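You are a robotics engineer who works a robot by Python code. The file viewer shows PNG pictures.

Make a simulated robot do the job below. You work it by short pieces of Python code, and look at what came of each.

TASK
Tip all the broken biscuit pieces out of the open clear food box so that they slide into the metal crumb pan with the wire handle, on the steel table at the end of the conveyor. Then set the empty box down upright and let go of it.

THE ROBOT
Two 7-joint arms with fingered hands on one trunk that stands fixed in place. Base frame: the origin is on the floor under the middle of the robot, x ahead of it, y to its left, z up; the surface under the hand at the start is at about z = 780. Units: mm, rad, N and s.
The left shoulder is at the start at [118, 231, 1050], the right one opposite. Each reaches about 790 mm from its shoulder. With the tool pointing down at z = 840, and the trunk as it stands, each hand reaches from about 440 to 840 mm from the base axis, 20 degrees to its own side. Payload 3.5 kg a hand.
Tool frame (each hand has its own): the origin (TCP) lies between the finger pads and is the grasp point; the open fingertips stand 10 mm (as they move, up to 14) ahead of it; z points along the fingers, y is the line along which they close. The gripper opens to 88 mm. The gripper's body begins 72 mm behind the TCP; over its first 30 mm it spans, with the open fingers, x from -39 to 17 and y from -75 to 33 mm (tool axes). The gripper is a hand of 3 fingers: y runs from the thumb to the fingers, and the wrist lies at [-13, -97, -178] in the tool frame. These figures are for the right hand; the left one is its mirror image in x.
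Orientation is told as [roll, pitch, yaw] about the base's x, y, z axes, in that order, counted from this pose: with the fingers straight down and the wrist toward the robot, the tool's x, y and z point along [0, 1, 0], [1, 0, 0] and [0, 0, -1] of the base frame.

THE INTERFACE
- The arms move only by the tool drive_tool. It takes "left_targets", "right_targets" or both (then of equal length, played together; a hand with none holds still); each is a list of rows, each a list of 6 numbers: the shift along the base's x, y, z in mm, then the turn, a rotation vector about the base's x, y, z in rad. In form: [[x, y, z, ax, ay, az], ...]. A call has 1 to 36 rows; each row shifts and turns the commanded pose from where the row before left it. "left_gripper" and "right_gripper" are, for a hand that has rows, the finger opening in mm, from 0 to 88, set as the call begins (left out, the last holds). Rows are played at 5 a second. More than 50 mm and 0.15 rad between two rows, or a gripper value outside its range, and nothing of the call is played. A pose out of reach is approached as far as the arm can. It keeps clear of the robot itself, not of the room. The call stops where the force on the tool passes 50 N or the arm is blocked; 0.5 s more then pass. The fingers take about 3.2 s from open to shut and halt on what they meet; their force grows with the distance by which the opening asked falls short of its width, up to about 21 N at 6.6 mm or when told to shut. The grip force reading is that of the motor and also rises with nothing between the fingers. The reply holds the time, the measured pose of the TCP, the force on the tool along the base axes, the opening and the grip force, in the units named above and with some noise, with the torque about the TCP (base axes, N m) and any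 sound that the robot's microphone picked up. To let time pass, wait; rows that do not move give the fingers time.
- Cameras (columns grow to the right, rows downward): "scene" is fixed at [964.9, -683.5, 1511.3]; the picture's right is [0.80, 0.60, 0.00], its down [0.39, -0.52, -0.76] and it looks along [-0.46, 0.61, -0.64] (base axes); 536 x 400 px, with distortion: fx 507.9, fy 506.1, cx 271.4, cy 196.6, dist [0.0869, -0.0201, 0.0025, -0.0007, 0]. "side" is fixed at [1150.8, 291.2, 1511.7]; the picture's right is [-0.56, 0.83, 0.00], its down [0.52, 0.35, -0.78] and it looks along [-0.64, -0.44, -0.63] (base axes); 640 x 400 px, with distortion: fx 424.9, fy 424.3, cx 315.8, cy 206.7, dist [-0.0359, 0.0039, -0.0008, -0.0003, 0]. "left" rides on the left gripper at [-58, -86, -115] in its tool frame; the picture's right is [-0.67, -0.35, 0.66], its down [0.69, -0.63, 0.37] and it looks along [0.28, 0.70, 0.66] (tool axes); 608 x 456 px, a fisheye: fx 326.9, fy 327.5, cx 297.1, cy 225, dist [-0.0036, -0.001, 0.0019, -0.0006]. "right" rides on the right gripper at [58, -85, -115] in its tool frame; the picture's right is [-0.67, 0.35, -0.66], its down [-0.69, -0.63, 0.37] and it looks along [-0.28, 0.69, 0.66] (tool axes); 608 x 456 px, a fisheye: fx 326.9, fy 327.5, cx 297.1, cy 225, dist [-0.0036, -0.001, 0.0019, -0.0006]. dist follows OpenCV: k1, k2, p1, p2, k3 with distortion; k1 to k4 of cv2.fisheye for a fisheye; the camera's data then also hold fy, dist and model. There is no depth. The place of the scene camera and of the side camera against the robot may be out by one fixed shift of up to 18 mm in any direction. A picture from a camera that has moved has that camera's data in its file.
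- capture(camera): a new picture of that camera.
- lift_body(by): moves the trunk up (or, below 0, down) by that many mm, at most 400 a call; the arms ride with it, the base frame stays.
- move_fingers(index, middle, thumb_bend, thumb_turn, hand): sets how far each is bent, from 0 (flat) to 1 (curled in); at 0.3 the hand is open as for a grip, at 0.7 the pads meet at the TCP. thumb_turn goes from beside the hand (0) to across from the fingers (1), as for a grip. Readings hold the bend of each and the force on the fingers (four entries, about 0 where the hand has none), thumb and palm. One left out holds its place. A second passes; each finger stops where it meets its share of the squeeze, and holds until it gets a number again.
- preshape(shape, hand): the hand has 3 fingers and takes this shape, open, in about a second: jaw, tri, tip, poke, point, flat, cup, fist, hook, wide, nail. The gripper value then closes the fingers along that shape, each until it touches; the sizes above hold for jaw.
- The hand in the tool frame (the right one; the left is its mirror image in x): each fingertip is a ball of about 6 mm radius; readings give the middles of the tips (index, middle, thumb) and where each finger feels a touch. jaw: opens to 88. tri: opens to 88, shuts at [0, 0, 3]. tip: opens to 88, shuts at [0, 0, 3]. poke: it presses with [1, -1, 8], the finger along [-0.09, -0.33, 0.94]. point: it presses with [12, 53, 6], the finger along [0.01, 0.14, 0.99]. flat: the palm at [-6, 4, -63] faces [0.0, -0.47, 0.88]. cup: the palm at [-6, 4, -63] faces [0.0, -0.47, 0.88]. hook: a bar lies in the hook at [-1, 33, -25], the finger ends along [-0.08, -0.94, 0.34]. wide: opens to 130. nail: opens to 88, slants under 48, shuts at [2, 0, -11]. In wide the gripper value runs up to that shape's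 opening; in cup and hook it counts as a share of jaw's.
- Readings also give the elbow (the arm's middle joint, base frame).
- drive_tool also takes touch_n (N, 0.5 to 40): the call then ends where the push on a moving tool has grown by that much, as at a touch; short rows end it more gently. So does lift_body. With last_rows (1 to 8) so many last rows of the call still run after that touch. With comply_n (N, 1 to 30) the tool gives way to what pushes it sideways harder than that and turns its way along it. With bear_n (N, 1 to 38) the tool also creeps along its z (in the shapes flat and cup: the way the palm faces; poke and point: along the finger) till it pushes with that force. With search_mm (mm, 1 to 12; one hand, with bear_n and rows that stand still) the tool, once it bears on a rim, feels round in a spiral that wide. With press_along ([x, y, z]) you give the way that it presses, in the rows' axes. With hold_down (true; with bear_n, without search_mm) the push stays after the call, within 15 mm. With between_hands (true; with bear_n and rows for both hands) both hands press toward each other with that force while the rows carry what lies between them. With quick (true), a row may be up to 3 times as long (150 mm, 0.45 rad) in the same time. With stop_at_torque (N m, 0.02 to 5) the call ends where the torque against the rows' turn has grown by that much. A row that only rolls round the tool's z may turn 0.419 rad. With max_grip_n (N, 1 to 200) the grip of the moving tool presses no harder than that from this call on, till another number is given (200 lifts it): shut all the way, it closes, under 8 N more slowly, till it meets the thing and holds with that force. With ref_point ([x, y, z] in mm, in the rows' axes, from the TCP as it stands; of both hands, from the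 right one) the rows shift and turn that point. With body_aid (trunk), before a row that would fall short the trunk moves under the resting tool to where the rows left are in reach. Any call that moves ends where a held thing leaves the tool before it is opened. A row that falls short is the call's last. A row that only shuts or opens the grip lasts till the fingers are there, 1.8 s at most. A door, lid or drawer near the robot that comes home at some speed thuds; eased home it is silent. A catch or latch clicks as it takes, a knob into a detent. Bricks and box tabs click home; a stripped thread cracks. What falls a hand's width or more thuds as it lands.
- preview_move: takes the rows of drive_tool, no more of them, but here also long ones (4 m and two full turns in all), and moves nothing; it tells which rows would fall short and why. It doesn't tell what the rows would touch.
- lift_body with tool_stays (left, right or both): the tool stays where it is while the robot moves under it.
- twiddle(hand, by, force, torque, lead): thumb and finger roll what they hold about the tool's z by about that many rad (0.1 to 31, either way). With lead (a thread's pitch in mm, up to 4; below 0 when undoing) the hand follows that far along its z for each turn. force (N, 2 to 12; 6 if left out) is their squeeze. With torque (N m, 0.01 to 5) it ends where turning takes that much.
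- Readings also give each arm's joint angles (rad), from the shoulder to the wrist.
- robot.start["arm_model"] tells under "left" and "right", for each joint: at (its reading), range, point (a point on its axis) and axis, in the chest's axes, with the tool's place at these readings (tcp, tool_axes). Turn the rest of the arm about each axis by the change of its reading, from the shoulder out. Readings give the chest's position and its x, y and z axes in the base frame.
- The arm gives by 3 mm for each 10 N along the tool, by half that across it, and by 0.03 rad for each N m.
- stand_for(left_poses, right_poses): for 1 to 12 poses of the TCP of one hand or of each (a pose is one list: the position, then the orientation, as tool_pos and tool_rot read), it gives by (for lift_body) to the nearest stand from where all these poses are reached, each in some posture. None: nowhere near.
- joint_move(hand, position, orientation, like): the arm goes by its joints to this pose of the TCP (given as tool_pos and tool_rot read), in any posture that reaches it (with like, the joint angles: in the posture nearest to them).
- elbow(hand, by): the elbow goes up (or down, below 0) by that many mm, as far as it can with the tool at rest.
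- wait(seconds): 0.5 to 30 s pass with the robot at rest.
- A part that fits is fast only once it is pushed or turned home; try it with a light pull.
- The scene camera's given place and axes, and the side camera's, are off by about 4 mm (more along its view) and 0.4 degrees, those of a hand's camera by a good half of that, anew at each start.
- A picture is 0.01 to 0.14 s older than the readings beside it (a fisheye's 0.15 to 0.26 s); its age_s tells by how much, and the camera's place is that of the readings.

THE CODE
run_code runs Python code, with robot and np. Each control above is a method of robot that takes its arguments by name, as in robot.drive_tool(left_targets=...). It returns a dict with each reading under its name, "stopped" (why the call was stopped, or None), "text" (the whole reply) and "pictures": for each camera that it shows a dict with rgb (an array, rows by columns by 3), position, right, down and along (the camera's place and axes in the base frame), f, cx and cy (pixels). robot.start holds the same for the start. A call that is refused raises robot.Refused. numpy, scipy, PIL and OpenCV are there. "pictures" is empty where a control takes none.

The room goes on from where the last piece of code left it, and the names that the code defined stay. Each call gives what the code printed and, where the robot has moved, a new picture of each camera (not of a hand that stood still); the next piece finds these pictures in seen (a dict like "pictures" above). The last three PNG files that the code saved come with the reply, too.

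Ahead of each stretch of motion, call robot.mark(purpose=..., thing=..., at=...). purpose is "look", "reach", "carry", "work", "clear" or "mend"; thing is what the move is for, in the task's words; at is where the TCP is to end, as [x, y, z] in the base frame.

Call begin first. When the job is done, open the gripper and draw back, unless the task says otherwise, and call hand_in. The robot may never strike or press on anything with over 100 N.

Request:
begin()

```text
The code runs in /workdir/runs/start0.
time_s: 0.0
left_tool_pos: [468.5, 110.1, 1103.6]
left_tool_rot: [0.0, 0.002, 0.002]
left_force: [-0.8, -0.6, -0.3]
left_moment: [0.0, -0.02, 0.02]
left_gripper_width: 87.6
left_grip_force: 0.1
left_shape: jaw
left_bend: [0.3, 0.3, 0.3, 0.97]
left_finger forces: [0.0, 0.0, 0.1, 0.0, 0.1, 0.0]
left_fingertips: [[-5.1, 49.4, 1.9], [9.0, 49.7, 3.6], [-0.1, -49.8, -0.2]]
left_joint angles: [2.327, 1.203, -1.187, 2.037, 2.323, -2.053, 2.056]
left_elbow: [316.6, 396.6, 1208.1]
right_tool_pos: [459.7, -232.3, 1202.0]
right_tool_rot: [0.003, 0.002, -0.002]
right_force: [-0.3, 0.0, 0.3]
right_moment: [0.0, 0.01, -0.01]
right_gripper_width: 87.4
right_grip_force: 0.0
right_shape: jaw
right_bend: [0.3, 0.3, 0.3, 0.97]
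right_finger forces: [0.1, 0.0, 0.0, 0.0, 0.0, 0.1]
right_fingertips: [[5.5, 48.5, 2.2], [-9.6, 49.8, 3.1], [0.3, -50.3, 1.0]]
right_joint angles: [2.513, 1.477, -1.232, 1.806, -2.147, 2.222, -3.011]
right_elbow: [241.8, -449.8, 1218.9]
trunk travel left (down, up): [-121.0, 333.0]
chest position: [60.0, -1.6, 1035.2]
chest axes: [[0.9566, 0.0003, -0.2915], [-0.0002, 1.0, 0.0004], [0.2915, -0.0003, 0.9566]]
at 0 s; pictures: scene, right, left, side
```

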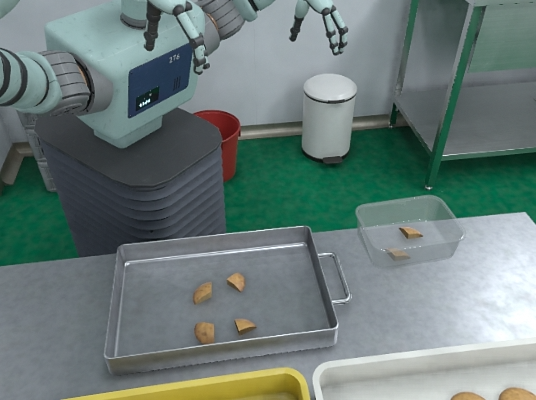

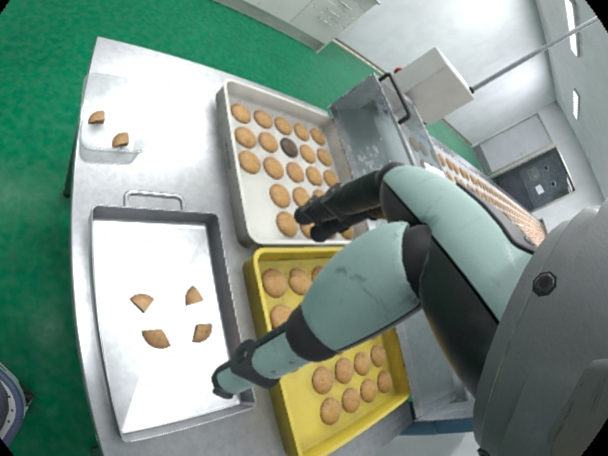

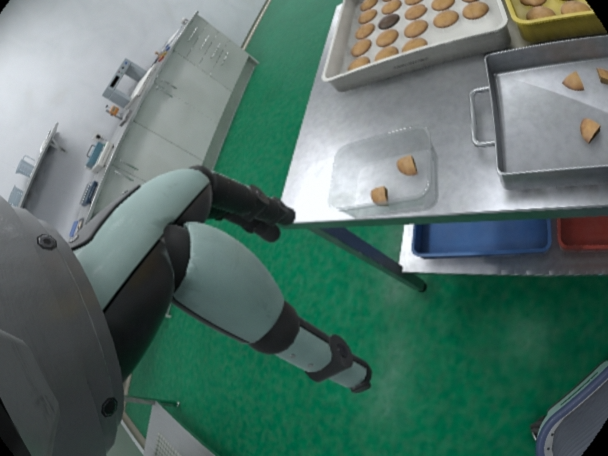

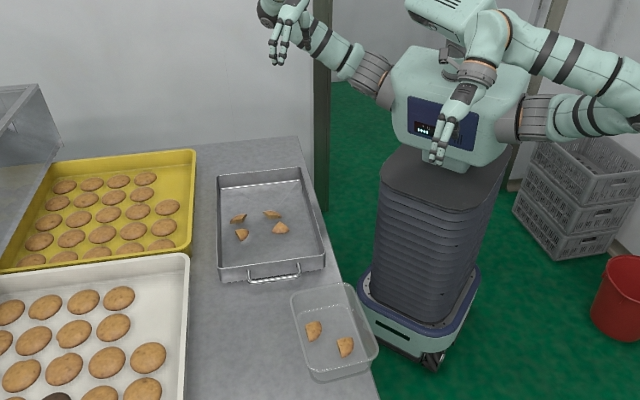

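```python
import cv2, numpy as np
from PIL import Image
S=robot.start
print(S.keys())
for k,p in S['pictures'].items():
    print(k,{a:(b if a!='rgb' else b.shape) for a,b in p.items()})
print(S['arm_model'])
def crop(p,box,s,name):
    im=Image.fromarray(p['rgb']).crop(box)
    im=im.resize((im.width*s,im.height*s),Image.BICUBIC); im.save(name)
P=S['pictures']
crop(P['scene'],(340,180,480,280),7,'a.png')
crop(P['side'],(275,270,395,395),7,'b.png')
crop(P['left'],(315,110,455,230),7,'c.png')
```

```text
dict_keys(['stopped', 'text', 'time_s', 'left_tool_pos', 'left_tool_rot', 'left_force', 'left_moment', 'left_gripper_width', 'left_grip_force', 'left_shape', 'left_bend', 'left_finger forces', 'left_fingertips', 'left_joint angles', 'left_elbow', 'right_tool_pos', 'right_tool_rot', 'right_force', 'right_moment', 'right_gripper_width', 'right_grip_force', 'right_shape', 'right_bend', 'right_finger forces', 'right_fingertips', 'right_joint angles', 'right_elbow', 'trunk travel left (down, up)', 'chest position', 'chest axes', 'pictures', 'arm_model'])
scene {'position': array([ 964.9, -683.5, 1511.3]), 'right': array([0.8004, 0.5995, 0.    ]), 'down': array([ 0.3863, -0.5157, -0.7648]), 'along': array([-0.4585,  0.6121, -0.6443]), 'f': 507.9, 'cx': 271.4, 'cy': 196.6, 'fy': 506.1, 'dist': array([ 0.0869, -0.0201,  0.0025, -0.0007,  0.    ]), 'model': 'radial', 'age_s': 0.126, 'rgb': (400, 536, 3)}
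right {'position': array([ 375.2, -173.3, 1317.2]), 'right': array([ 0.3493, -0.6703,  0.6547]), 'down': array([-0.6282, -0.686 , -0.3671]), 'along': array([ 0.6952, -0.283 , -0.6607]), 'f': 326.9, 'cx': 297.1, 'cy': 225.0, 'fy': 327.5, 'dist': array([-0.0036, -0.001 ,  0.0019, -0.0006]), 'model': 'fisheye', 'age_s': 0.192, 'rgb': (456, 608, 3)}
left {'position': array([ 382.2,   51.2, 1219. ]), 'right': array([-0.349 , -0.6699, -0.6554]), 'down': array([-0.6305,  0.6852, -0.3646]), 'along': array([ 0.6934,  0.2859, -0.6615]), 'f': 326.9, 'cx': 297.1, 'cy': 225.0, 'fy': 327.5, 'dist': array([-0.0036, -0.001 ,  0.0019, -0.0006]), 'model': 'fisheye', 'age_s': 0.223, 'rgb': (456, 608, 3)}
side {'position': array([1150.8,  291.2, 1511.7]), 'right': array([-0.563 ,  0.8264,  0.    ]), 'down': array([ 0.5179,  0.3528, -0.7793]), 'along': array([-0.644 , -0.4388, -0.6267]), 'f': 424.9, 'cx': 315.8, 'cy': 206.7, 'fy': 424.3, 'dist': array([-0.0359,  0.0039, -0.0008, -0.0003,  0.    ]), 'model': 'radial', 'age_s': 0.14, 'rgb': (400, 640, 3)}
{'left': {'at': [2.32617, 1.20218, -1.18717, 2.0361, 2.32216, -2.05181, 2.05687], 'range': [[-1.15192, 2.96706], [-0.40143, 2.56563], [-2.56563, 2.56563], [0.03491, 2.51327], [-2.86234, 2.86234], [-2.86234, 2.86234], [-3.00197, 3.00197]], 'point': [[35.8, 173.4, 0.3], [50.2, 230.9, 32.4], [90.7, 287.3, 90.1], [193.1, 396.5, 241.3], [211.9, 313.4, 285.4], [219.8, 123.9, 328.4], [264.4, 123.9, 296.2]], 'axis': [[0.001, -0.9555, -0.2952], [-0.6883, -0.2148, 0.6929], [-0.4488, -0.6243, -0.6394], [0.8516, -0.082, -0.5177], [-0.0406, 0.9744, -0.2211], [-0.8544, 0.4034, -0.3275], [-0.8101, 0.0, 0.5863]], 'slides': [False, False, False, False, False, False, False], 'tcp': [364.7, 111.2, 187.0], 'tool_axes': [[-0.0008, 1.0, -0.0011], [0.9558, 0.0011,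 0.2941], [0.2941, -0.0008, -0.9558]]}, 'right': {'at': [2.5138, 1.47602, -1.23203, 1.80642, -2.1471, 2.22233, -3.00982], 'range': [[-1.15192, 2.96706], [-0.40143, 2.56563], [-2.56563, 2.56563], [0.03491, 2.51327], [-2.86234, 2.86234], [-2.86234, 2.86234], [-3.00197, 3.00197]], 'point': [[35.7, -172.6, 0.4], [47.3, -229.3, 34.9], [67.5, -300.7, 86.5], [121.5, -449.4, 228.7], [145.9, -396.1, 304.6], [181.1, -244.5, 421.0], [225.6, -244.4, 388.8]], 'axis': [[-0.0013, -0.9552, 0.2959], [0.8115, -0.1739, -0.5579], [0.2235, -0.7897, 0.5713], [-0.9448, -0.0315, 0.3261], [0.1807, 0.7801, 0.599], [0.3378, 0.8588, -0.3853], [0.8098, 0.0007, -0.5867]], 'slides': [False, False, False, False, False, False, False], 'tcp': [325.9, -231.7, 279.5], 'tool_axes': [[-0.0007, 1.0, 0.0002], [0.9559, 0.0006, 0.2937], [0.2937, 0.0004, -0.9559]]}}
at 0 s; pictures: a.png, b.png, c.png
```

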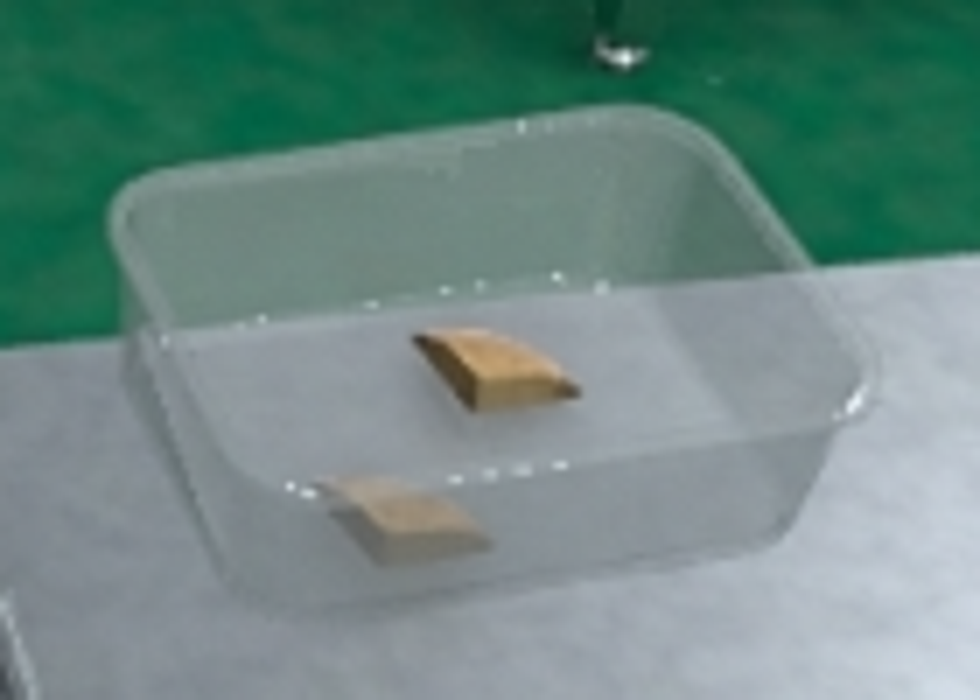

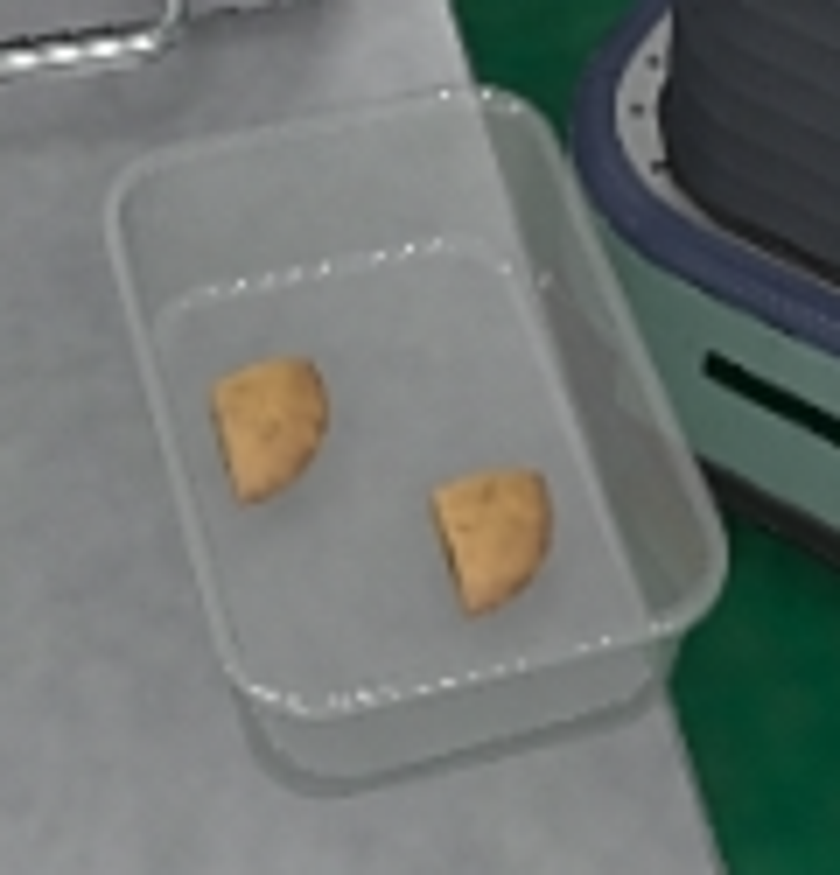

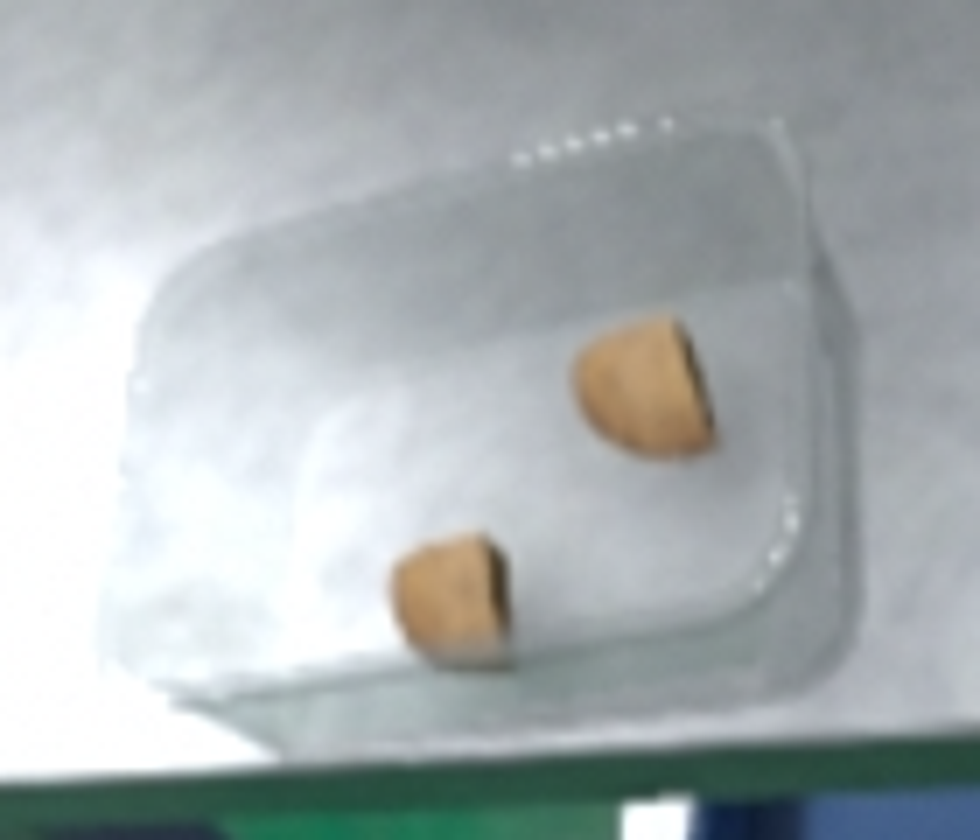

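```python
def Kd(p): return np.array([[p['f'],0,p['cx']],[0,p['fy'],p['cy']],[0,0,1.]]), np.array(p['dist'],float)
def Rc(p): return np.array([p['right'],p['down'],p['along']],float)
def ray(p,uv):
    K,d=Kd(p); q=np.array(uv,float).reshape(1,1,2)
    n=(cv2.fisheye.undistortPoints(q,K,d) if p['model']=='fisheye' else cv2.undistortPoints(q,K,d)).ravel()
    v=Rc(p).T@np.array([n[0],n[1],1.]); return np.array(p['position'],float), v/np.linalg.norm(v)
def proj(p,X):
    K,d=Kd(p); X=np.atleast_2d(np.array(X,float)); c=(X-p['position'])@Rc(p).T
    if p['model']=='fisheye':
        r=np.hypot(c[:,0],c[:,1]); th=np.arctan2(r,c[:,2]); td=th*(1+d[0]*th**2+d[1]*th**4+d[2]*th**6+d[3]*th**8)
        s=td/np.maximum(r,1e-9); return np.c_[K[0,0]*c[:,0]*s+K[0,2],K[1,1]*c[:,1]*s+K[1,2]]
    return cv2.projectPoints(c.reshape(-1,1,3),np.zeros(3),np.zeros(3),K,d)[0].reshape(-1,2)
def onz(p,uv,z):
    o,v=ray(p,uv); return o+v*(z-o[2])/v[2]
def tri(*obs):
    A=np.zeros((3,3));b=np.zeros(3);rs=[ray(p,uv) for p,uv in obs]
    for o,v in rs:
        M=np.eye(3)-np.outer(v,v);A+=M;b+=M@o
    X=np.linalg.solve(A,b); return X.round(1),[round(float(np.linalg.norm(np.cross(X-o,v))),1) for o,v in rs]
np.set_printoptions(suppress=True,precision=3)
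sc,sd,L,R=P['scene'],P['side'],P['left'],P['right']
def blobs(p,box=None):
    hsv=cv2.cvtColor(p['rgb'],cv2.COLOR_RGB2HSV)
    m=((hsv[...,0]>8)&(hsv[...,0]<22)&(hsv[...,1]>70)).astype(np.uint8)
    n,l,st,c=cv2.connectedComponentsWithStats(m)
    return [(c[i].round(1),st[i,4]) for i in range(1,n) if st[i,4]>25 and (box is None or (box[0]<c[i][0]<box[2] and box[1]<c[i][1]<box[3]))]
print(blobs(sc,(100,200,480,360)));print(blobs(sd,(215,170,400,400)));print(blobs(L,(330,70,608,220)));print(blobs(R,(70,90,225,400)))
print(tri((sc,(411,232)),(sd,(345.5,347))), tri((L,(379.5,196)),(R,(96.5,118))))
print(tri((sc,(398,254)),(sd,(313,330))), tri((L,(407,165.5)),(R,(120.5,140))))
crop(R,(65,55,175,185),7,'a.png')
crop(sc,(90,210,370,390),4,'b.png')
crop(sd,(200,155,340,295),6,'c.png')
```

```text
[(array([410. , 232.7]), np.int32(126)), (array([236.4, 281.5]), np.int32(209)), (array([202. , 292.9]), np.int32(245)), (array([243.7, 325.9]), np.int32(198)), (array([204.5, 332.4]), np.int32(347))]
[(array([271.8, 214.6]), np.int32(94)), (array([238.1, 218.7]), np.int32(89)), (array([280.1, 228.2]), np.int32(139)), (array([241.5, 233.5]), np.int32(118)), (array([313.1, 330.2]), np.int32(251)), (array([345. , 345.9]), np.int32(258))]
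[(array([603.1,  75.2]), np.int32(109)), (array([573.5,  81.7]), np.int32(226)), (array([588.9, 129.2]), np.int32(307)), (array([406.9, 165.6]), np.int32(263)), (array([379.1, 194.5]), np.int32(185))]
[(array([ 96.5, 117.4]), np.int32(131)), (array([120.2, 139.7]), np.int32(159)), (array([192.5, 295.9]), np.int32(176)), (array([141.7, 301. ]), np.int32(209)), (array([201.8, 332.2]), np.int32(215)), (array([155.7, 338.1]), np.int32(324))]
(array([742.2,  78.2, 796.2]), [4.0, 4.0]) (array([732.6,  78. , 795.5]), [0.2, 0.2])
(array([747.8,   5.9, 797.9]), [5.2, 5.2]) (array([738.7,   9. , 794.5]), [0.5, 0.5])
at 0 s; pictures: a.png, b.png, c.png
```

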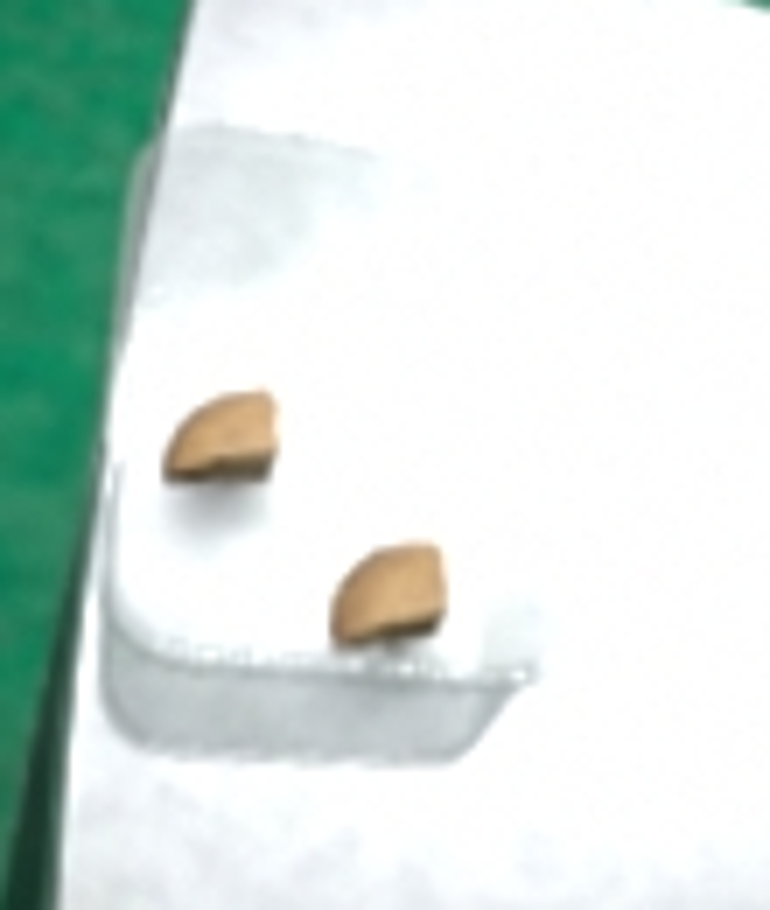

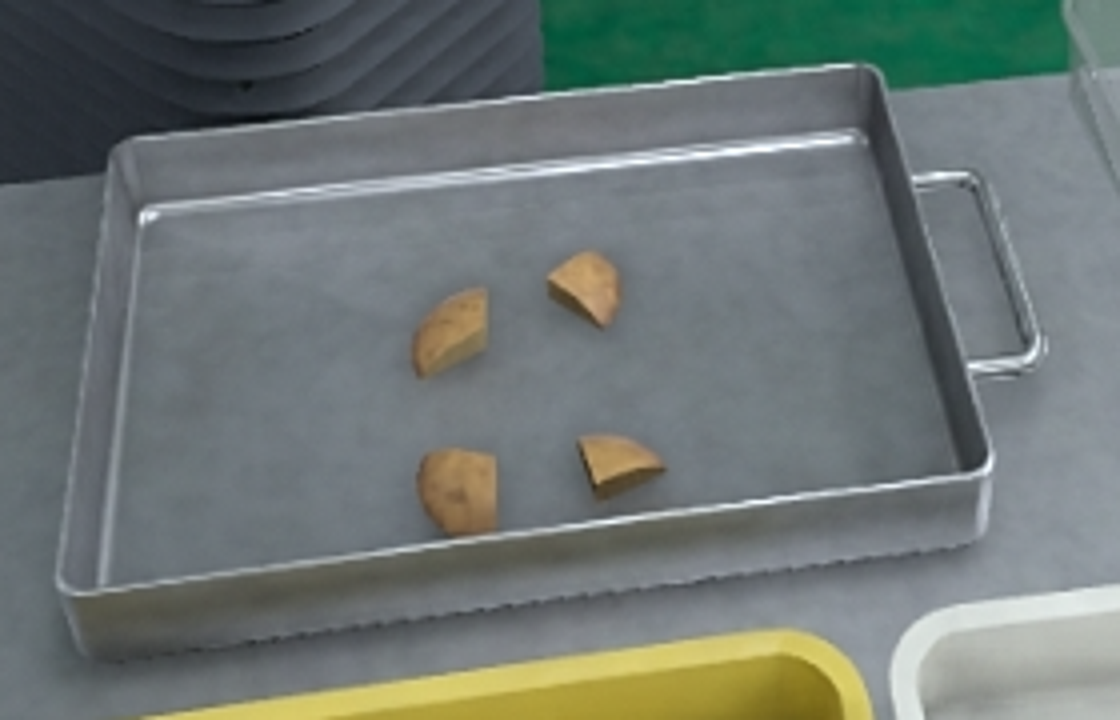

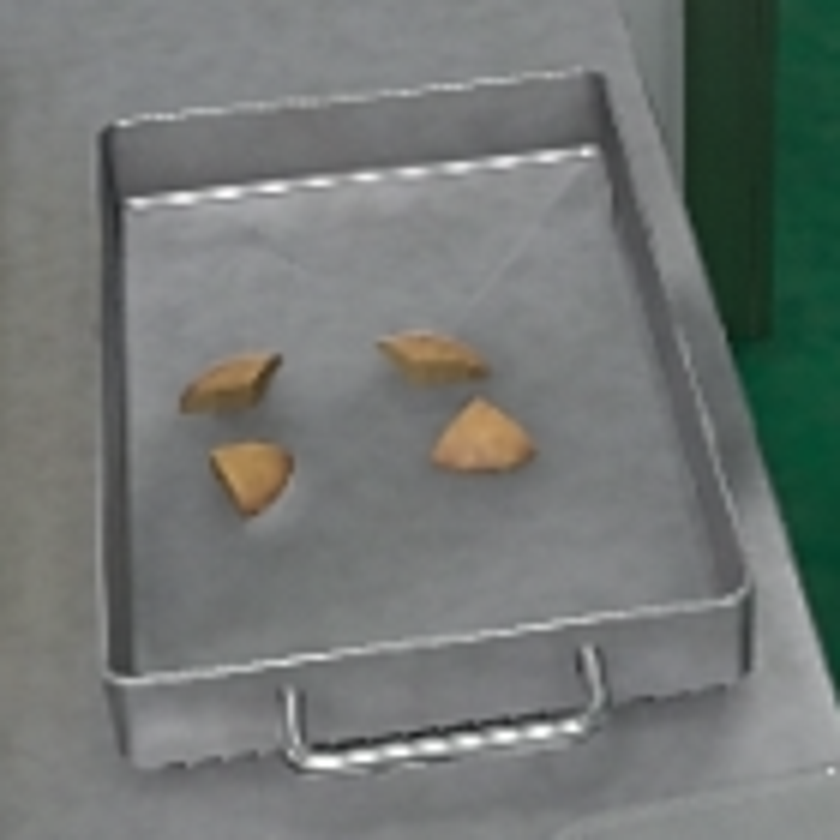

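```python
from scipy.optimize import least_squares
from scipy.spatial.transform import Rotation as Rot
def b_(x,y): return (90+(x+.5)/4-.5,210+(y+.5)/4-.5)
def c_(x,y): return (200+(x+.5)/6-.5,155+(y+.5)/6-.5)
pts={
'p1':dict(scene=(410.3,232.5),side=(345,345.9),left=(379.3,195.5),right=(96.5,117.4)),
'p2':dict(scene=(397.5,254),side=(313.1,330.2),left=(406.9,165.6),right=(120.2,139.7)),
'q1':dict(scene=(236.4,281.5),side=(280.1,228.2),left=(588.9,129.2),right=(141.7,301)),
'q2':dict(scene=(243.7,325.9),side=(241.5,233.5),left=(573.5,81.7),right=(192.5,295.9)),
'q3':dict(scene=(202,292.9),side=(271.8,214.6),right=(155.7,338.1)),
'q4':dict(scene=(204.5,332.6),side=(238.1,218.7),right=(201.8,332.2)),
'c1':dict(scene=b_(875,67),side=c_(745,592),left=(500,173),right=(93,208)),
'c2':dict(scene=b_(990,468),side=c_(110,678),left=(486,55),right=(216,214)),
'c3':dict(scene=b_(62,590),side=c_(105,127),right=(254,407)),
'c4':dict(scene=b_(117,145),side=c_(598,72),right=(123,440)),
}
cams=['scene','side','left','right']
def adj(p,v):
    q=dict(p); Rm=Rot.from_rotvec(v[3:]).as_matrix()
    q['position']=np.array(p['position'])+v[:3]
    for k in('right','down','along'): q[k]=Rm@np.array(p[k])
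    return q
X0=np.array([tri(*[(P[c],uv) for c,uv in o.items()])[0] for o in pts.values()])
def getc(x):
    sh=x[24:27]; C={}
    for i,c in enumerate(cams):
        v=x[6*i:6*i+6].copy()
        if i<2: v[:3]+=sh
        C[c]=adj(P[c],v)
    return C
def res(x):
    C=getc(x); X=x[27:].reshape(-1,3); r=[]
    for Xi,o in zip(X,pts.values()):
        for c,uv in o.items(): r+=list((proj(C[c],Xi)[0]-uv)/0.8)
    for i in range(4):
        s=1 if i<2 else .55
        r+=list(x[6*i:6*i+3]/(3*s))+list(x[6*i+3:6*i+6]/(0.005*s))
    r+=list(x[24:27]/9)
    return np.array(r)
o=least_squares(res,np.r_[np.zeros(27),X0.ravel()],loss='soft_l1',x_scale='jac')
print(o.x[:24].reshape(4,6),o.x[24:27],o.cost)
C=getc(o.x); camadj=o.x.copy()
for k,X in zip(pts,o.x[27:].reshape(-1,3)): print(k,X)
# rim points
def un(pl,x0,y0,s): return [(x0+(x+.5)/s-.5,y0+(y+.5)/s-.5) for x,y in pl]
rim={'scene':un([(115,215),(150,180),(250,163),(400,142),(520,125),(620,110),(680,125),(740,185),(810,275),(865,355),(855,405),(760,432),(560,465),(455,480),(305,492),(240,465),(185,375),(140,285)],340,180,7),
'side':un([(112,210),(150,158),(300,123),(445,97),(510,100),(560,160),(630,330),(700,490),(718,560),(660,628),(520,665),(400,697),(300,705),(240,675),(190,520),(150,380)],275,270,7),
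'left':un([(520,160),(600,140),(667,125),(775,135),(805,250),(805,400),(790,520),(760,585),(650,625),(350,672),(200,695),(110,650),(120,500),(142,385),(180,280),(350,205)],315,110,7)}
def rrect(cx,cy,a,hl,hw,r,z,n=12):
    o=[]
    for k,(sx,sy) in enumerate([(1,1),(-1,1),(-1,-1),(1,-1)]):
        for t in np.linspace(0,np.pi/2,n)+k*np.pi/2: o.append((sx*(hl-r)+r*np.cos(t),sy*(hw-r)+r*np.sin(t)))
    o=np.array(o+o[:1]); oo=[]
    for i in range(len(o)-1):
        m=max(1,int(np.linalg.norm(o[i+1]-o[i])/4)); oo+=[o[i]+(o[i+1]-o[i])*j/m for j in range(m)]
    o=np.array(oo); c,s=np.cos(a),np.sin(a)
    return np.c_[cx+c*o[:,0]-s*o[:,1],cy+s*o[:,0]+c*o[:,1],np.full(len(o),z)]
def sdf(X,cx,cy,a,hl,hw,r):
    c,s=np.cos(a),np.sin(a); d=X[:2]-[cx,cy]; q=np.abs([c*d[0]+s*d[1],-s*d[0]+c*d[1]])-[hl-r,hw-r]
    return np.linalg.norm(np.maximum(q,0))+min(q.max(),0)-r
f=lambda x:[sdf(onz(C[c],uv,x[6]),*x[:6]) for c in rim for uv in rim[c]]
o=least_squares(f,[735,45,.8,85,60,20,850],loss='soft_l1'); print(o.x,np.round(o.fun,1)); BX=o.x
for c,l in (('scene',[(0,266),(110,254),(340,230),(525,212)]),('side',[(297,137),(340,272),(380,398)]),('left',[(283,222),(450,215),(600,205)])):
    print(c,[onz(C[c],uv,785).round() for uv in l])
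```

```text
[[-1.462  0.795  0.07   0.002  0.001  0.   ]
 [ 1.003 -0.379 -0.876 -0.    -0.005 -0.001]
 [ 0.255  1.086 -0.156  0.001  0.     0.003]
 [-0.142 -1.31   0.4   -0.001  0.    -0.   ]] [ -3.509   3.843 -10.869] 9.528622236848541
p1 [739.804  80.951 786.868]
p2 [745.029  10.913 786.381]
q1 [ 543.69  -227.214  786.759]
q2 [ 613.805 -293.507  786.198]
q3 [ 509.738 -282.179  783.316]
q4 [ 571.057 -342.904  785.821]
c1 [587.886 -66.807 826.061]
c2 [ 752.44  -229.859  828.367]
c3 [ 501.351 -479.267  825.136]
c4 [ 338.205 -314.431  825.326]
[740.825  50.373   0.851  89.069  64.26   26.376 839.201] [ 1.5  1.1  0.6  0.7  0.8  2.2  1.2 -1.1 -0.1 -0.7 -1.2 -0.7  0.3  0.
 -0.3  1.1  1.3  1.  -0.5 -0.7 -1.2 -2.5 -0.2 -0.5 -0.9 -0.3  0.3  0.7
  1.3  2.   0.6  0.9 -0.5  0.2  0.9  0.5 -0.3 -0.5  0.8  0.2 -2.3 -0.2
 -1.2 -0.9 -1.  -2.4 -0.2 -1.6 -0.4  1.5]
scene [array([ 167., -455.,  785.]), array([ 304., -318.,  785.]), array([623.,   3., 785.]), array([900., 282., 785.])]
side [array([ 148., -464.,  785.]), array([583., -26., 785.]), array([793., 184., 785.])]
left [array([874., 266., 785.]), array([620.,  20., 785.]), array([ 464., -141.,  785.])]
at 0 s; pictures: none, as the robot has not moved
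```

```python
def overlay(p,curves,box,s,name,pts3=()):
    im=np.array(Image.fromarray(p['rgb']).crop(box).resize(((box[2]-box[0])*s,(box[3]-box[1])*s),Image.BICUBIC))
    for cv_ in curves:
        q=(proj(p,cv_)-box[:2]+.5)*s-.5
        for a in q: cv2.circle(im,(int(round(a[0])),int(round(a[1]))),1,(255,0,0),-1)
    for X in pts3:
        a=((proj(p,X)-box[:2]+.5)*s-.5)[0]; cv2.circle(im,(int(round(a[0])),int(round(a[1]))),4,(0,255,255),1)
    if name: Image.fromarray(im).save(name)
    return im
R0=np.array([[0,1,0],[1,0,0],[0,0,-1.]]).T
def Rtool(rpy): return Rot.from_euler('xyz',rpy).as_matrix()@R0
def rpy(Rm): return Rot.from_matrix(Rm@R0.T).as_euler('xyz')
def rv(ax,a): ax=np.array(ax,float); return Rot.from_rotvec(ax/np.linalg.norm(ax)*a).as_matrix()
def pose(r,h): return np.array(r[h+'_tool_pos'],float),Rtool(r[h+'_tool_rot'])
def rows_of(p0,poses):
    out=[];a=p0
    for b in poses:
        out.append([float(x) for x in np.r_[b[0]-a[0],Rot.from_matrix(b[1]@a[1].T).as_rotvec()]]);a=b
    return out
tips=lambda r,h:[pose(r,h)[0]+pose(r,h)[1]@np.array(t) for t in r[h+'_fingertips']]
PAN=(545,-272.6,np.radians(45),180,119,10,826)
overlay(C['scene'],[rrect(*BX),rrect(*PAN)],(0,0,536,400),2,'a.png',tips(S,'left')+tips(S,'right'))
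overlay(C['side'],[rrect(*BX),rrect(*PAN)],(150,0,560,400),2,'b.png',tips(S,'left')+tips(S,'right'))
Z=np.array([0,0,1.]); a=BX[2]; U=np.array([np.cos(a),np.sin(a),0]); V=np.array([np.sin(a),-np.cos(a),0]); BC=np.array([BX[0],BX[1],839.5])
PU=np.array([.7071,.7071,0]);PV=np.array([.7071,-.7071,0]);PC=np.array([545,-272.6,0])
def cand(h,n,half,lean_dir,lam,yaw,lip,tilt=135):
    # n: inward normal of the gripped wall
    y=n; z=-Z; x=np.cross(y,z); Rg=np.c_[x,y,z]
    Rg=rv(np.cross(Z,lean_dir),np.radians(lam))@Rg
    g=BC-n*(half-4)-22*Z; l0=BC+n*half
    ps=[(g+70*Z,Rg),(g,Rg),(g+80*Z,Rg)]
    ax=np.cross(Z,n)
    for t,zl in ((20,905),(45,880),(70,850),(90,825),(110,812),(125,812),(tilt,812)):
        M=rv(Z,np.radians(yaw))@rv(ax,np.radians(t))
        ps.append((np.array([lip[0],lip[1],zl])+M@(g-l0),M@Rg))
    return ps
for name,h,args in [('R long 30 y0','right',(V,64,-U,30,0,PC+60*PU-20*PV)),('R long 30 y-45','right',(V,64,-U,30,-45,PC-60*PU)),('R long 30 y-94','right',(V,64,-U,30,-94,PC-70*PU)),
   ('L short 30 y0','left',(U,89,-V,30,-4,PC+70*PU)),('L short 30 y30','left',(U,89,-V,30,30,PC+70*PU))]:
    ps=cand(h,*args)
    r=robot.preview_move(**{h+'_targets':rows_of(pose(S,h),ps)})
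    print(name,r['text'],'\n')
print(r.keys())
```

```text
R long 30 y0 right hand would fall short: row 9, 10 (row 9: joint 6, 7 at its end (1 is at the shoulder); short by 16.0 mm and 0.122 rad; the last pose is in reach with the trunk moved by -100.0 mm; with body_aid the robot looks for a place from which the rows are in reach)
right fingertips at the last pose, as now bent (base frame): [[603.0, -237.0, 883.0], [591.0, -242.0, 887.0], [652.0, -286.0, 954.0]] 

R long 30 y-45 every row is in reach
right fingertips at the last pose, as now bent (base frame): [[508.0, -353.0, 883.0], [496.0, -347.0, 887.0], [508.0, -422.0, 954.0]] 

R long 30 y-94 every row is in reach
right fingertips at the last pose, as now bent (base frame): [[470.0, -353.0, 883.0], [466.0, -340.0, 887.0], [418.0, -397.0, 954.0]] 

L short 30 y0 left hand would fall short: row 4, 5, 6, 7, 8, 9, 10 (row 4: the arm would meet the robot's body; short by 180.0 mm and 0.175 rad; the last pose is in reach with the trunk moved by -100.0 mm; with body_aid the robot looks for a place from which the rows are in reach)
left fingertips at the last pose, as now bent (base frame): [[649.0, -175.0, 917.0], [637.0, -171.0, 921.0], [695.0, -123.0, 988.0]] 

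L short 30 y30 left hand would fall short: row 4, 5, 6, 7, 8, 9, 10 (row 4: the arm would meet the robot's body; short by 251.0 mm and 0.384 rad; another posture of the arm reaches the last pose; with body_aid the robot looks for a place from which the rows are in reach)
left fingertips at the last pose, as now bent (base frame): [[613.0, -151.0, 917.0], [600.0, -155.0, 921.0], [622.0, -83.0, 988.0]] 

dict_keys(['stopped', 'text', 'left hand would fall short', 'left fingertips at the last pose, as now bent (base frame)', 'pictures'])
at 0 s; pictures: scene, side, a.png, b.png
```

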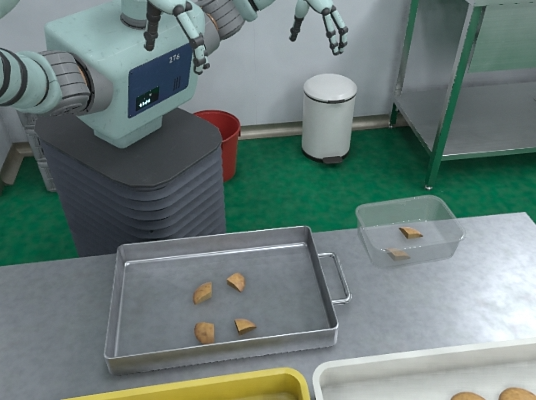

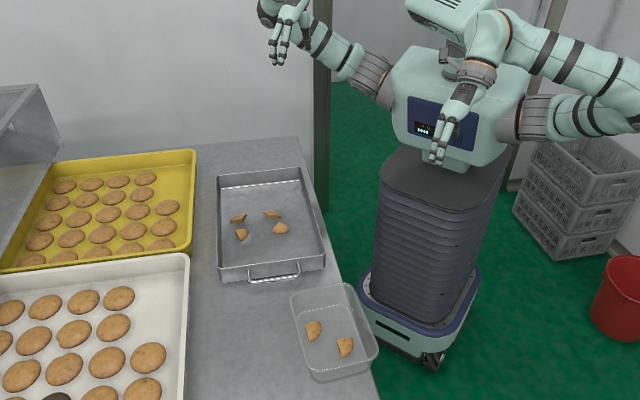

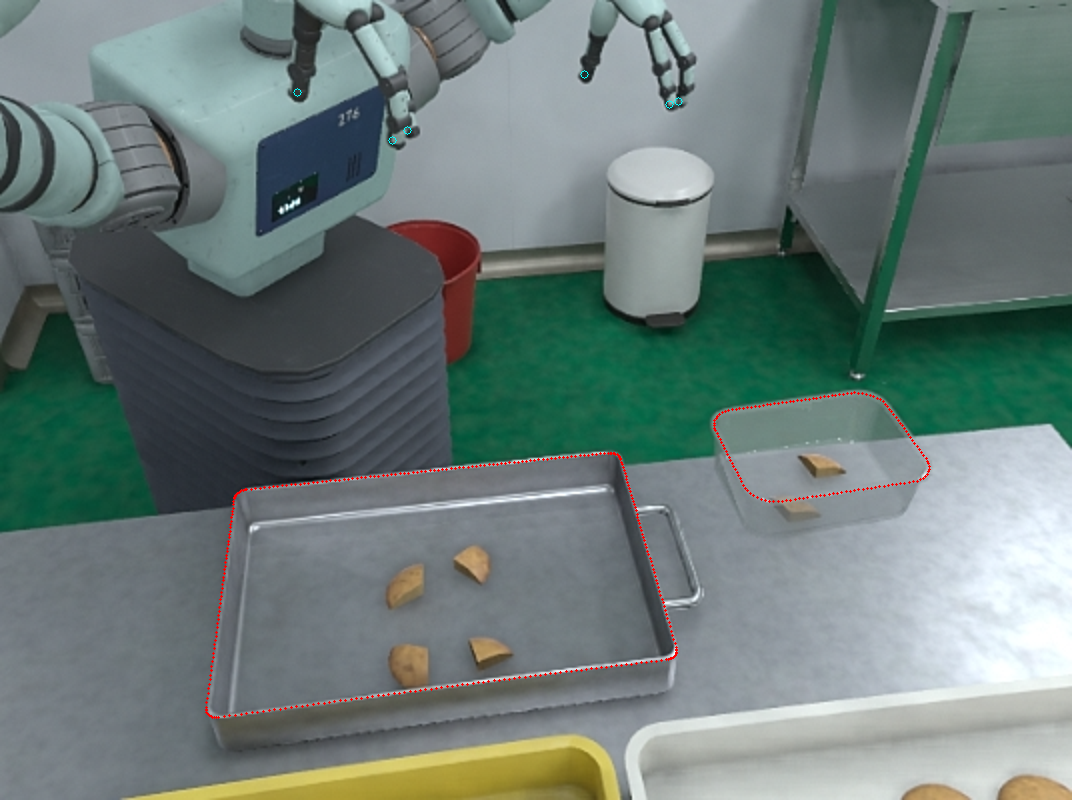

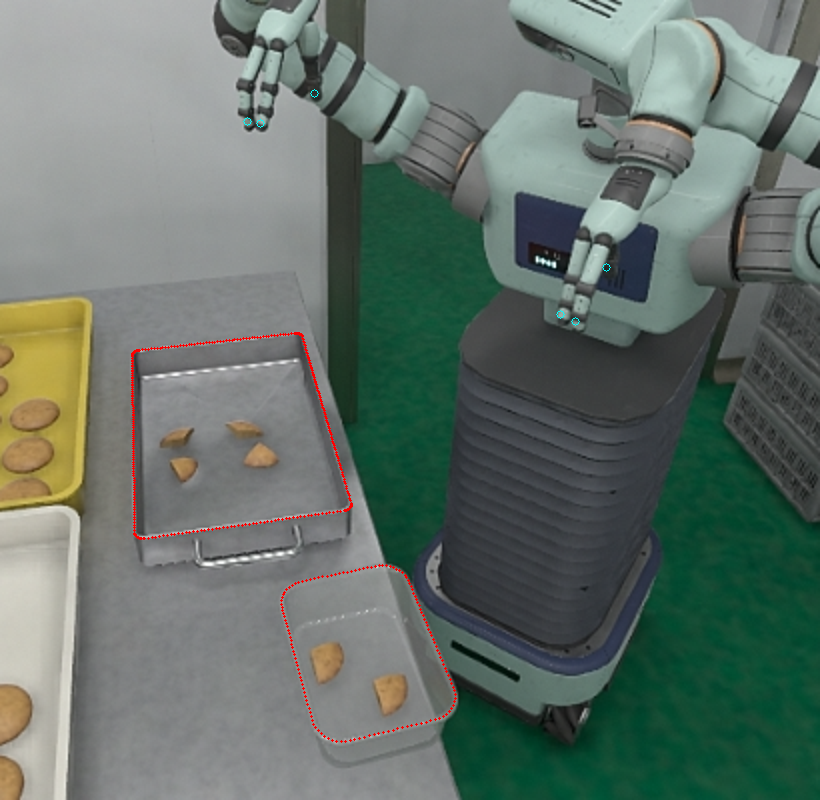

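```python
AM=S['arm_model']
def fk(h,q,rd=S):
    m=AM[h]; Rm=np.eye(3); t=np.zeros(3); ps=[];axs=[]
    for i in range(7):
        p=np.array(m['point'][i]);ax=np.array(m['axis'][i]);ax=ax/np.linalg.norm(ax)
        ps.append(Rm@p+t);axs.append(Rm@ax)
        Ri=Rot.from_rotvec(ax*(q[i]-m['at'][i])).as_matrix()
        t=t+Rm@(p-Ri@p);Rm=Rm@Ri
    Cc=np.array(rd['chest axes']).T;c0=np.array(rd['chest position'])
    return Cc@(Rm@np.array(m['tcp'])+t)+c0, Cc@Rm@np.array(m['tool_axes']).T, np.array(ps)@Cc.T+c0, np.array(axs)@Cc.T
p,Rm,ps,axs=fk('right',S['right_joint angles']);print(p,ps,S['right_elbow'])
def track(h,q,poses,k0=0.0,n=12,rd=S):
    q=np.array(q,float);rg=np.array(AM[h]['range']);out=[]
    cur=fk(h,q,rd)[:2]
    for b in poses:
        w=Rot.from_matrix(b[1]@cur[1].T).as_rotvec()
        for s in np.linspace(0,1,n+1)[1:]:
            pt=cur[0]+(b[0]-cur[0])*s;Rt=Rot.from_rotvec(w*s).as_matrix()@cur[1]
            for it in range(4):
                p,Rm,ps,axs=fk(h,q,rd)
                e=np.r_[(pt-p)/300,Rot.from_matrix(Rt@Rm.T).as_rotvec()]
                J=np.r_[np.cross(axs,p-ps).T/300,axs.T]
                Ji=J.T@np.linalg.inv(J@J.T+1e-4*np.eye(6))
                g=-((q-rg.mean(1))/(np.ptp(rg,axis=1)/2))**3
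                q=np.clip(q+Ji@e+(np.eye(7)-Ji@J)@g*k0,rg[:,0],rg[:,1])
        p,Rm,ps,axs=fk(h,q,rd);out.append((q.copy(),ps,np.linalg.norm(p-b[0])));cur=b
    return out
np.set_printoptions(suppress=True,precision=2,linewidth=200)
for name,h,args in [('R long 30 y-45','right',(V,64,-U,30,-45,PC-60*PU)),('R long 30 y-94','right',(V,64,-U,30,-94,PC-70*PU))]:
  for k0 in (0,0.05):
    print(name,k0)
    for q,ps,e in track(h,S[h+'_joint angles'],cand(h,*args),k0): print(q,'el',ps[3].round(),'w',ps[5].round(),ps[6].round(),round(e,1))
# trays, conveyor guard
def puv(X): return np.array([(X-PC)@PU,(X-PC)@PV,X[2]]).round()
for nm,ob in dict(y1=[('side',(190,248)),('right',(256,252)),('scene',(300,370))],y2=[('side',(194,150)),('right',(296,455))],w1=[('side',(187,256)),('right',(247,243)),('scene',(317,366))],g=[('side',(37,84)),('right',(470,420))]).items():
    X,e=tri(*[(C[c],uv) for c,uv in ob]);print(nm,X,e,puv(X))
```

```text
[ 453.446 -233.768 1207.352] [[  94.302 -174.189 1025.107]
 [ 115.476 -230.899 1054.693]
 [ 149.811 -302.365 1098.079]
 [ 242.873 -451.247 1218.172]
 [ 288.431 -398.076 1283.708]
 [ 356.247 -246.672 1384.95 ]
 [ 389.413 -246.545 1341.163]] [241.8, -449.8, 1218.9]
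R long 30 y-45 0
[ 1.88  0.27 -1.3   1.04 -2.84  1.62 -1.47] el [ 416. -171. 1041.] w [ 557.   79. 1035.] [596.  73. 997.] 0.0
[ 1.78  0.23 -1.38  1.   -2.86  1.5  -1.35] el [ 412. -166. 1005.] w [557.  79. 965.] [596.  73. 927.] 0.3
[ 1.92  0.29 -1.34  1.04 -2.78  1.61 -1.46] el [ 415. -171. 1053.] w [ 557.   79. 1045.] [ 596.   73. 1007.] 0.0
[ 1.77  1.25 -1.18  2.31 -2.67  2.29 -0.8 ] el [ 335. -439. 1097.] w [ 392. -157. 1099.] [ 415. -174. 1052.] 0.0
[ 1.34  1.5  -0.67  2.29 -2.2   1.81 -0.71] el [ 262. -500. 1068.] w [ 399. -254. 1125.] [ 420. -249. 1075.] 0.0
[ 0.67  1.79 -0.21  2.14 -1.47  1.11 -0.83] el [ 170. -528. 1093.] w [ 406. -364. 1100.] [ 426. -338. 1056.] 0.0
[ 0.52  2.   -0.46  1.98 -0.48  0.82 -1.59] el [ 149. -517. 1140.] w [ 411. -447. 1046.] [ 431. -408. 1013.] 0.0
[ 0.48  1.87 -0.61  1.76 -0.17  1.12 -2.03] el [ 156. -530. 1098.] w [ 416. -515.  977.] [ 434. -466.  958.] 0.0
[ 0.45  1.71 -0.63  1.58 -0.14  1.38 -2.16] el [ 162. -537. 1051.] w [ 418. -551.  921.] [ 437. -499.  916.] 0.0
[ 0.45  1.59 -0.64  1.46 -0.16  1.55 -2.2 ] el [ 167. -537. 1014.] w [ 419. -566.  879.] [ 438. -514.  883.] 0.0
R long 30 y-45 0.05
[ 2.04  0.3  -1.61  1.04 -2.5   1.43 -1.28] el [ 411. -164. 1084.] w [ 557.   79. 1035.] [596.  73. 997.] 0.0
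[ 2.04  0.21 -1.88  0.99 -2.34  1.21 -1.06] el [ 407. -143. 1069.] w [557.  79. 965.] [596.  73. 927.] 0.0
[ 2.2   0.27 -1.89  1.04 -2.18  1.25 -1.16] el [ 399. -148. 1124.] w [ 557.   79. 1045.] [ 596.   73. 1007.] 0.0
[ 2.37  1.27 -1.89  2.32 -2.25  1.73 -0.42] el [ 309. -414. 1198.] w [ 392. -157. 1099.] [ 415. -174. 1052.] 0.0
[ 1.98  1.63 -1.44  2.31 -1.99  1.45 -0.55] el [ 241. -494. 1140.] w [ 399. -254. 1125.] [ 420. -249. 1075.] 0.0
[ 1.59  1.89 -1.23  2.19 -1.37  0.97 -0.86] el [ 166. -521. 1127.] w [ 406. -364. 1100.] [ 426. -338. 1056.] 0.0
[ 1.32  1.97 -1.24  2.02 -0.62  0.84 -1.51] el [ 146. -523. 1127.] w [ 411. -447. 1046.] [ 431. -408. 1013.] 0.0
[ 1.08  1.9  -1.25  1.79 -0.15  1.12 -2.08] el [ 160. -527. 1108.] w [ 416. -515.  977.] [ 434. -466.  958.] 0.0
[ 0.82  1.78 -1.1   1.6  -0.05  1.42 -2.27] el [ 175. -532. 1072.] w [ 418. -551.  921.] [ 437. -499.  916.] 0.0
[ 0.58  1.64 -0.84  1.47 -0.09  1.58 -2.28] el [ 175. -535. 1028.] w [ 419. -566.  879.] [ 438. -514.  883.] 0.0
R long 30 y-94 0
[ 1.88  0.27 -1.3   1.04 -2.84  1.62 -1.47] el [ 416. -171. 1041.] w [ 557.   79. 1035.] [596.  73. 997.] 0.0
[ 1.78  0.23 -1.38  1.   -2.86  1.5  -1.35] el [ 412. -166. 1005.] w [557.  79. 965.] [596.  73. 927.] 0.3
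[ 1.92  0.29 -1.34  1.04 -2.78  1.61 -1.46] el [ 415. -171. 1053.] w [ 557.   79. 1045.] [ 596.   73. 1007.] 0.0
[ 1.9   1.   -1.38  1.67 -2.78  2.63 -0.59] el [ 381. -374. 1103.] w [ 542. -135. 1099.] [ 545. -164. 1052.] 0.0
[ 1.55  1.21 -0.87  2.   -2.75  2.39 -0.29] el [ 335. -446. 1055.] w [ 473. -204. 1125.] [ 491. -217. 1075.] 0.0
[ 0.92  1.33 -0.22  2.29 -2.64  1.96  0.01] el [ 252. -504.  989.] w [ 395. -281. 1100.] [ 428. -280. 1056.] 0.0
[ 0.34  1.1   0.3   2.44 -2.64  1.61  0.04] el [ 160. -507.  893.] w [ 336. -340. 1046.] [ 378. -329. 1013.] 0.0
[ 0.05  0.68  0.53  2.48 -2.46  1.23 -0.15] el [  67. -443.  800.] w [ 288. -388.  976.] [ 337. -370.  958.] 0.0
[-0.06  0.43  0.6   2.42 -2.11  0.97 -0.42] el [  21. -383.  768.] w [ 262. -413.  921.] [ 313. -393.  916.] 0.0
[-0.1   0.29  0.62  2.34 -1.81  0.88 -0.7 ] el [   5. -344.  755.] w [ 251. -424.  879.] [ 302. -404.  883.] 0.0
R long 30 y-94 0.05
[ 2.04  0.3  -1.61  1.04 -2.5   1.43 -1.28] el [ 411. -164. 1084.] w [ 557.   79. 1035.] [596.  73. 997.] 0.0
[ 2.04  0.21 -1.88  0.99 -2.34  1.21 -1.06] el [ 407. -143. 1069.] w [557.  79. 965.] [596.  73. 927.] 0.0
[ 2.2   0.27 -1.89  1.04 -2.18  1.25 -1.16] el [ 399. -148. 1124.] w [ 557.   79. 1045.] [ 596.   73. 1007.] 0.0
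[ 2.33  0.95 -2.01  1.66 -2.02  1.95 -0.16] el [ 362. -337. 1195.] w [ 542. -135. 1099.] [ 545. -164. 1052.] 0.0
[ 2.2   1.33 -1.73  2.01 -2.15  1.73  0.15] el [ 308. -435. 1169.] w [ 473. -204. 1125.] [ 491. -217. 1075.] 0.0
[ 1.83  1.71 -1.39  2.33 -2.25  1.32  0.47] el [ 219. -507. 1127.] w [ 395. -281. 1101.] [ 428. -280. 1056.] 0.0
[ 1.4   2.02 -1.23  2.5  -2.5   0.69  1.  ] el [ 132. -521. 1136.] w [ 336. -340. 1046.] [ 378. -329. 1013.] 0.0
[ 2.51  2.42 -2.57  2.48 -2.86  0.35  1.06] el [  40. -523. 1029.] w [ 289. -388.  981.] [ 338. -371.  963.] 7.5
[ 2.59  2.57 -2.57  2.42 -2.49  0.02  0.67] el [  18. -510.  993.] w [ 287. -412.  976.] [ 337. -388.  974.] 75.7
[ 1.65  2.02 -2.35  2.35 -1.26 -1.2   0.37] el [ 117. -529. 1110.] w [ 251. -424.  879.] [ 302. -404.  883.] 0.0
y1 [ 747.6 -328.9  831.4] [6.2, 6.5, 1.6] [103. 183. 831.]
y2 [ 456.6 -608.6  837.1] [6.2, 6.2] [-300.  175.  837.]
w1 [ 762.5 -310.4  825.8] [3.5, 5.5, 5.3] [127. 181. 826.]
g [ 658.4 -974.9 1020.6] [14.6, 14.6] [-416.  577. 1021.]
at 0 s; pictures: none, as the robot has not moved
```

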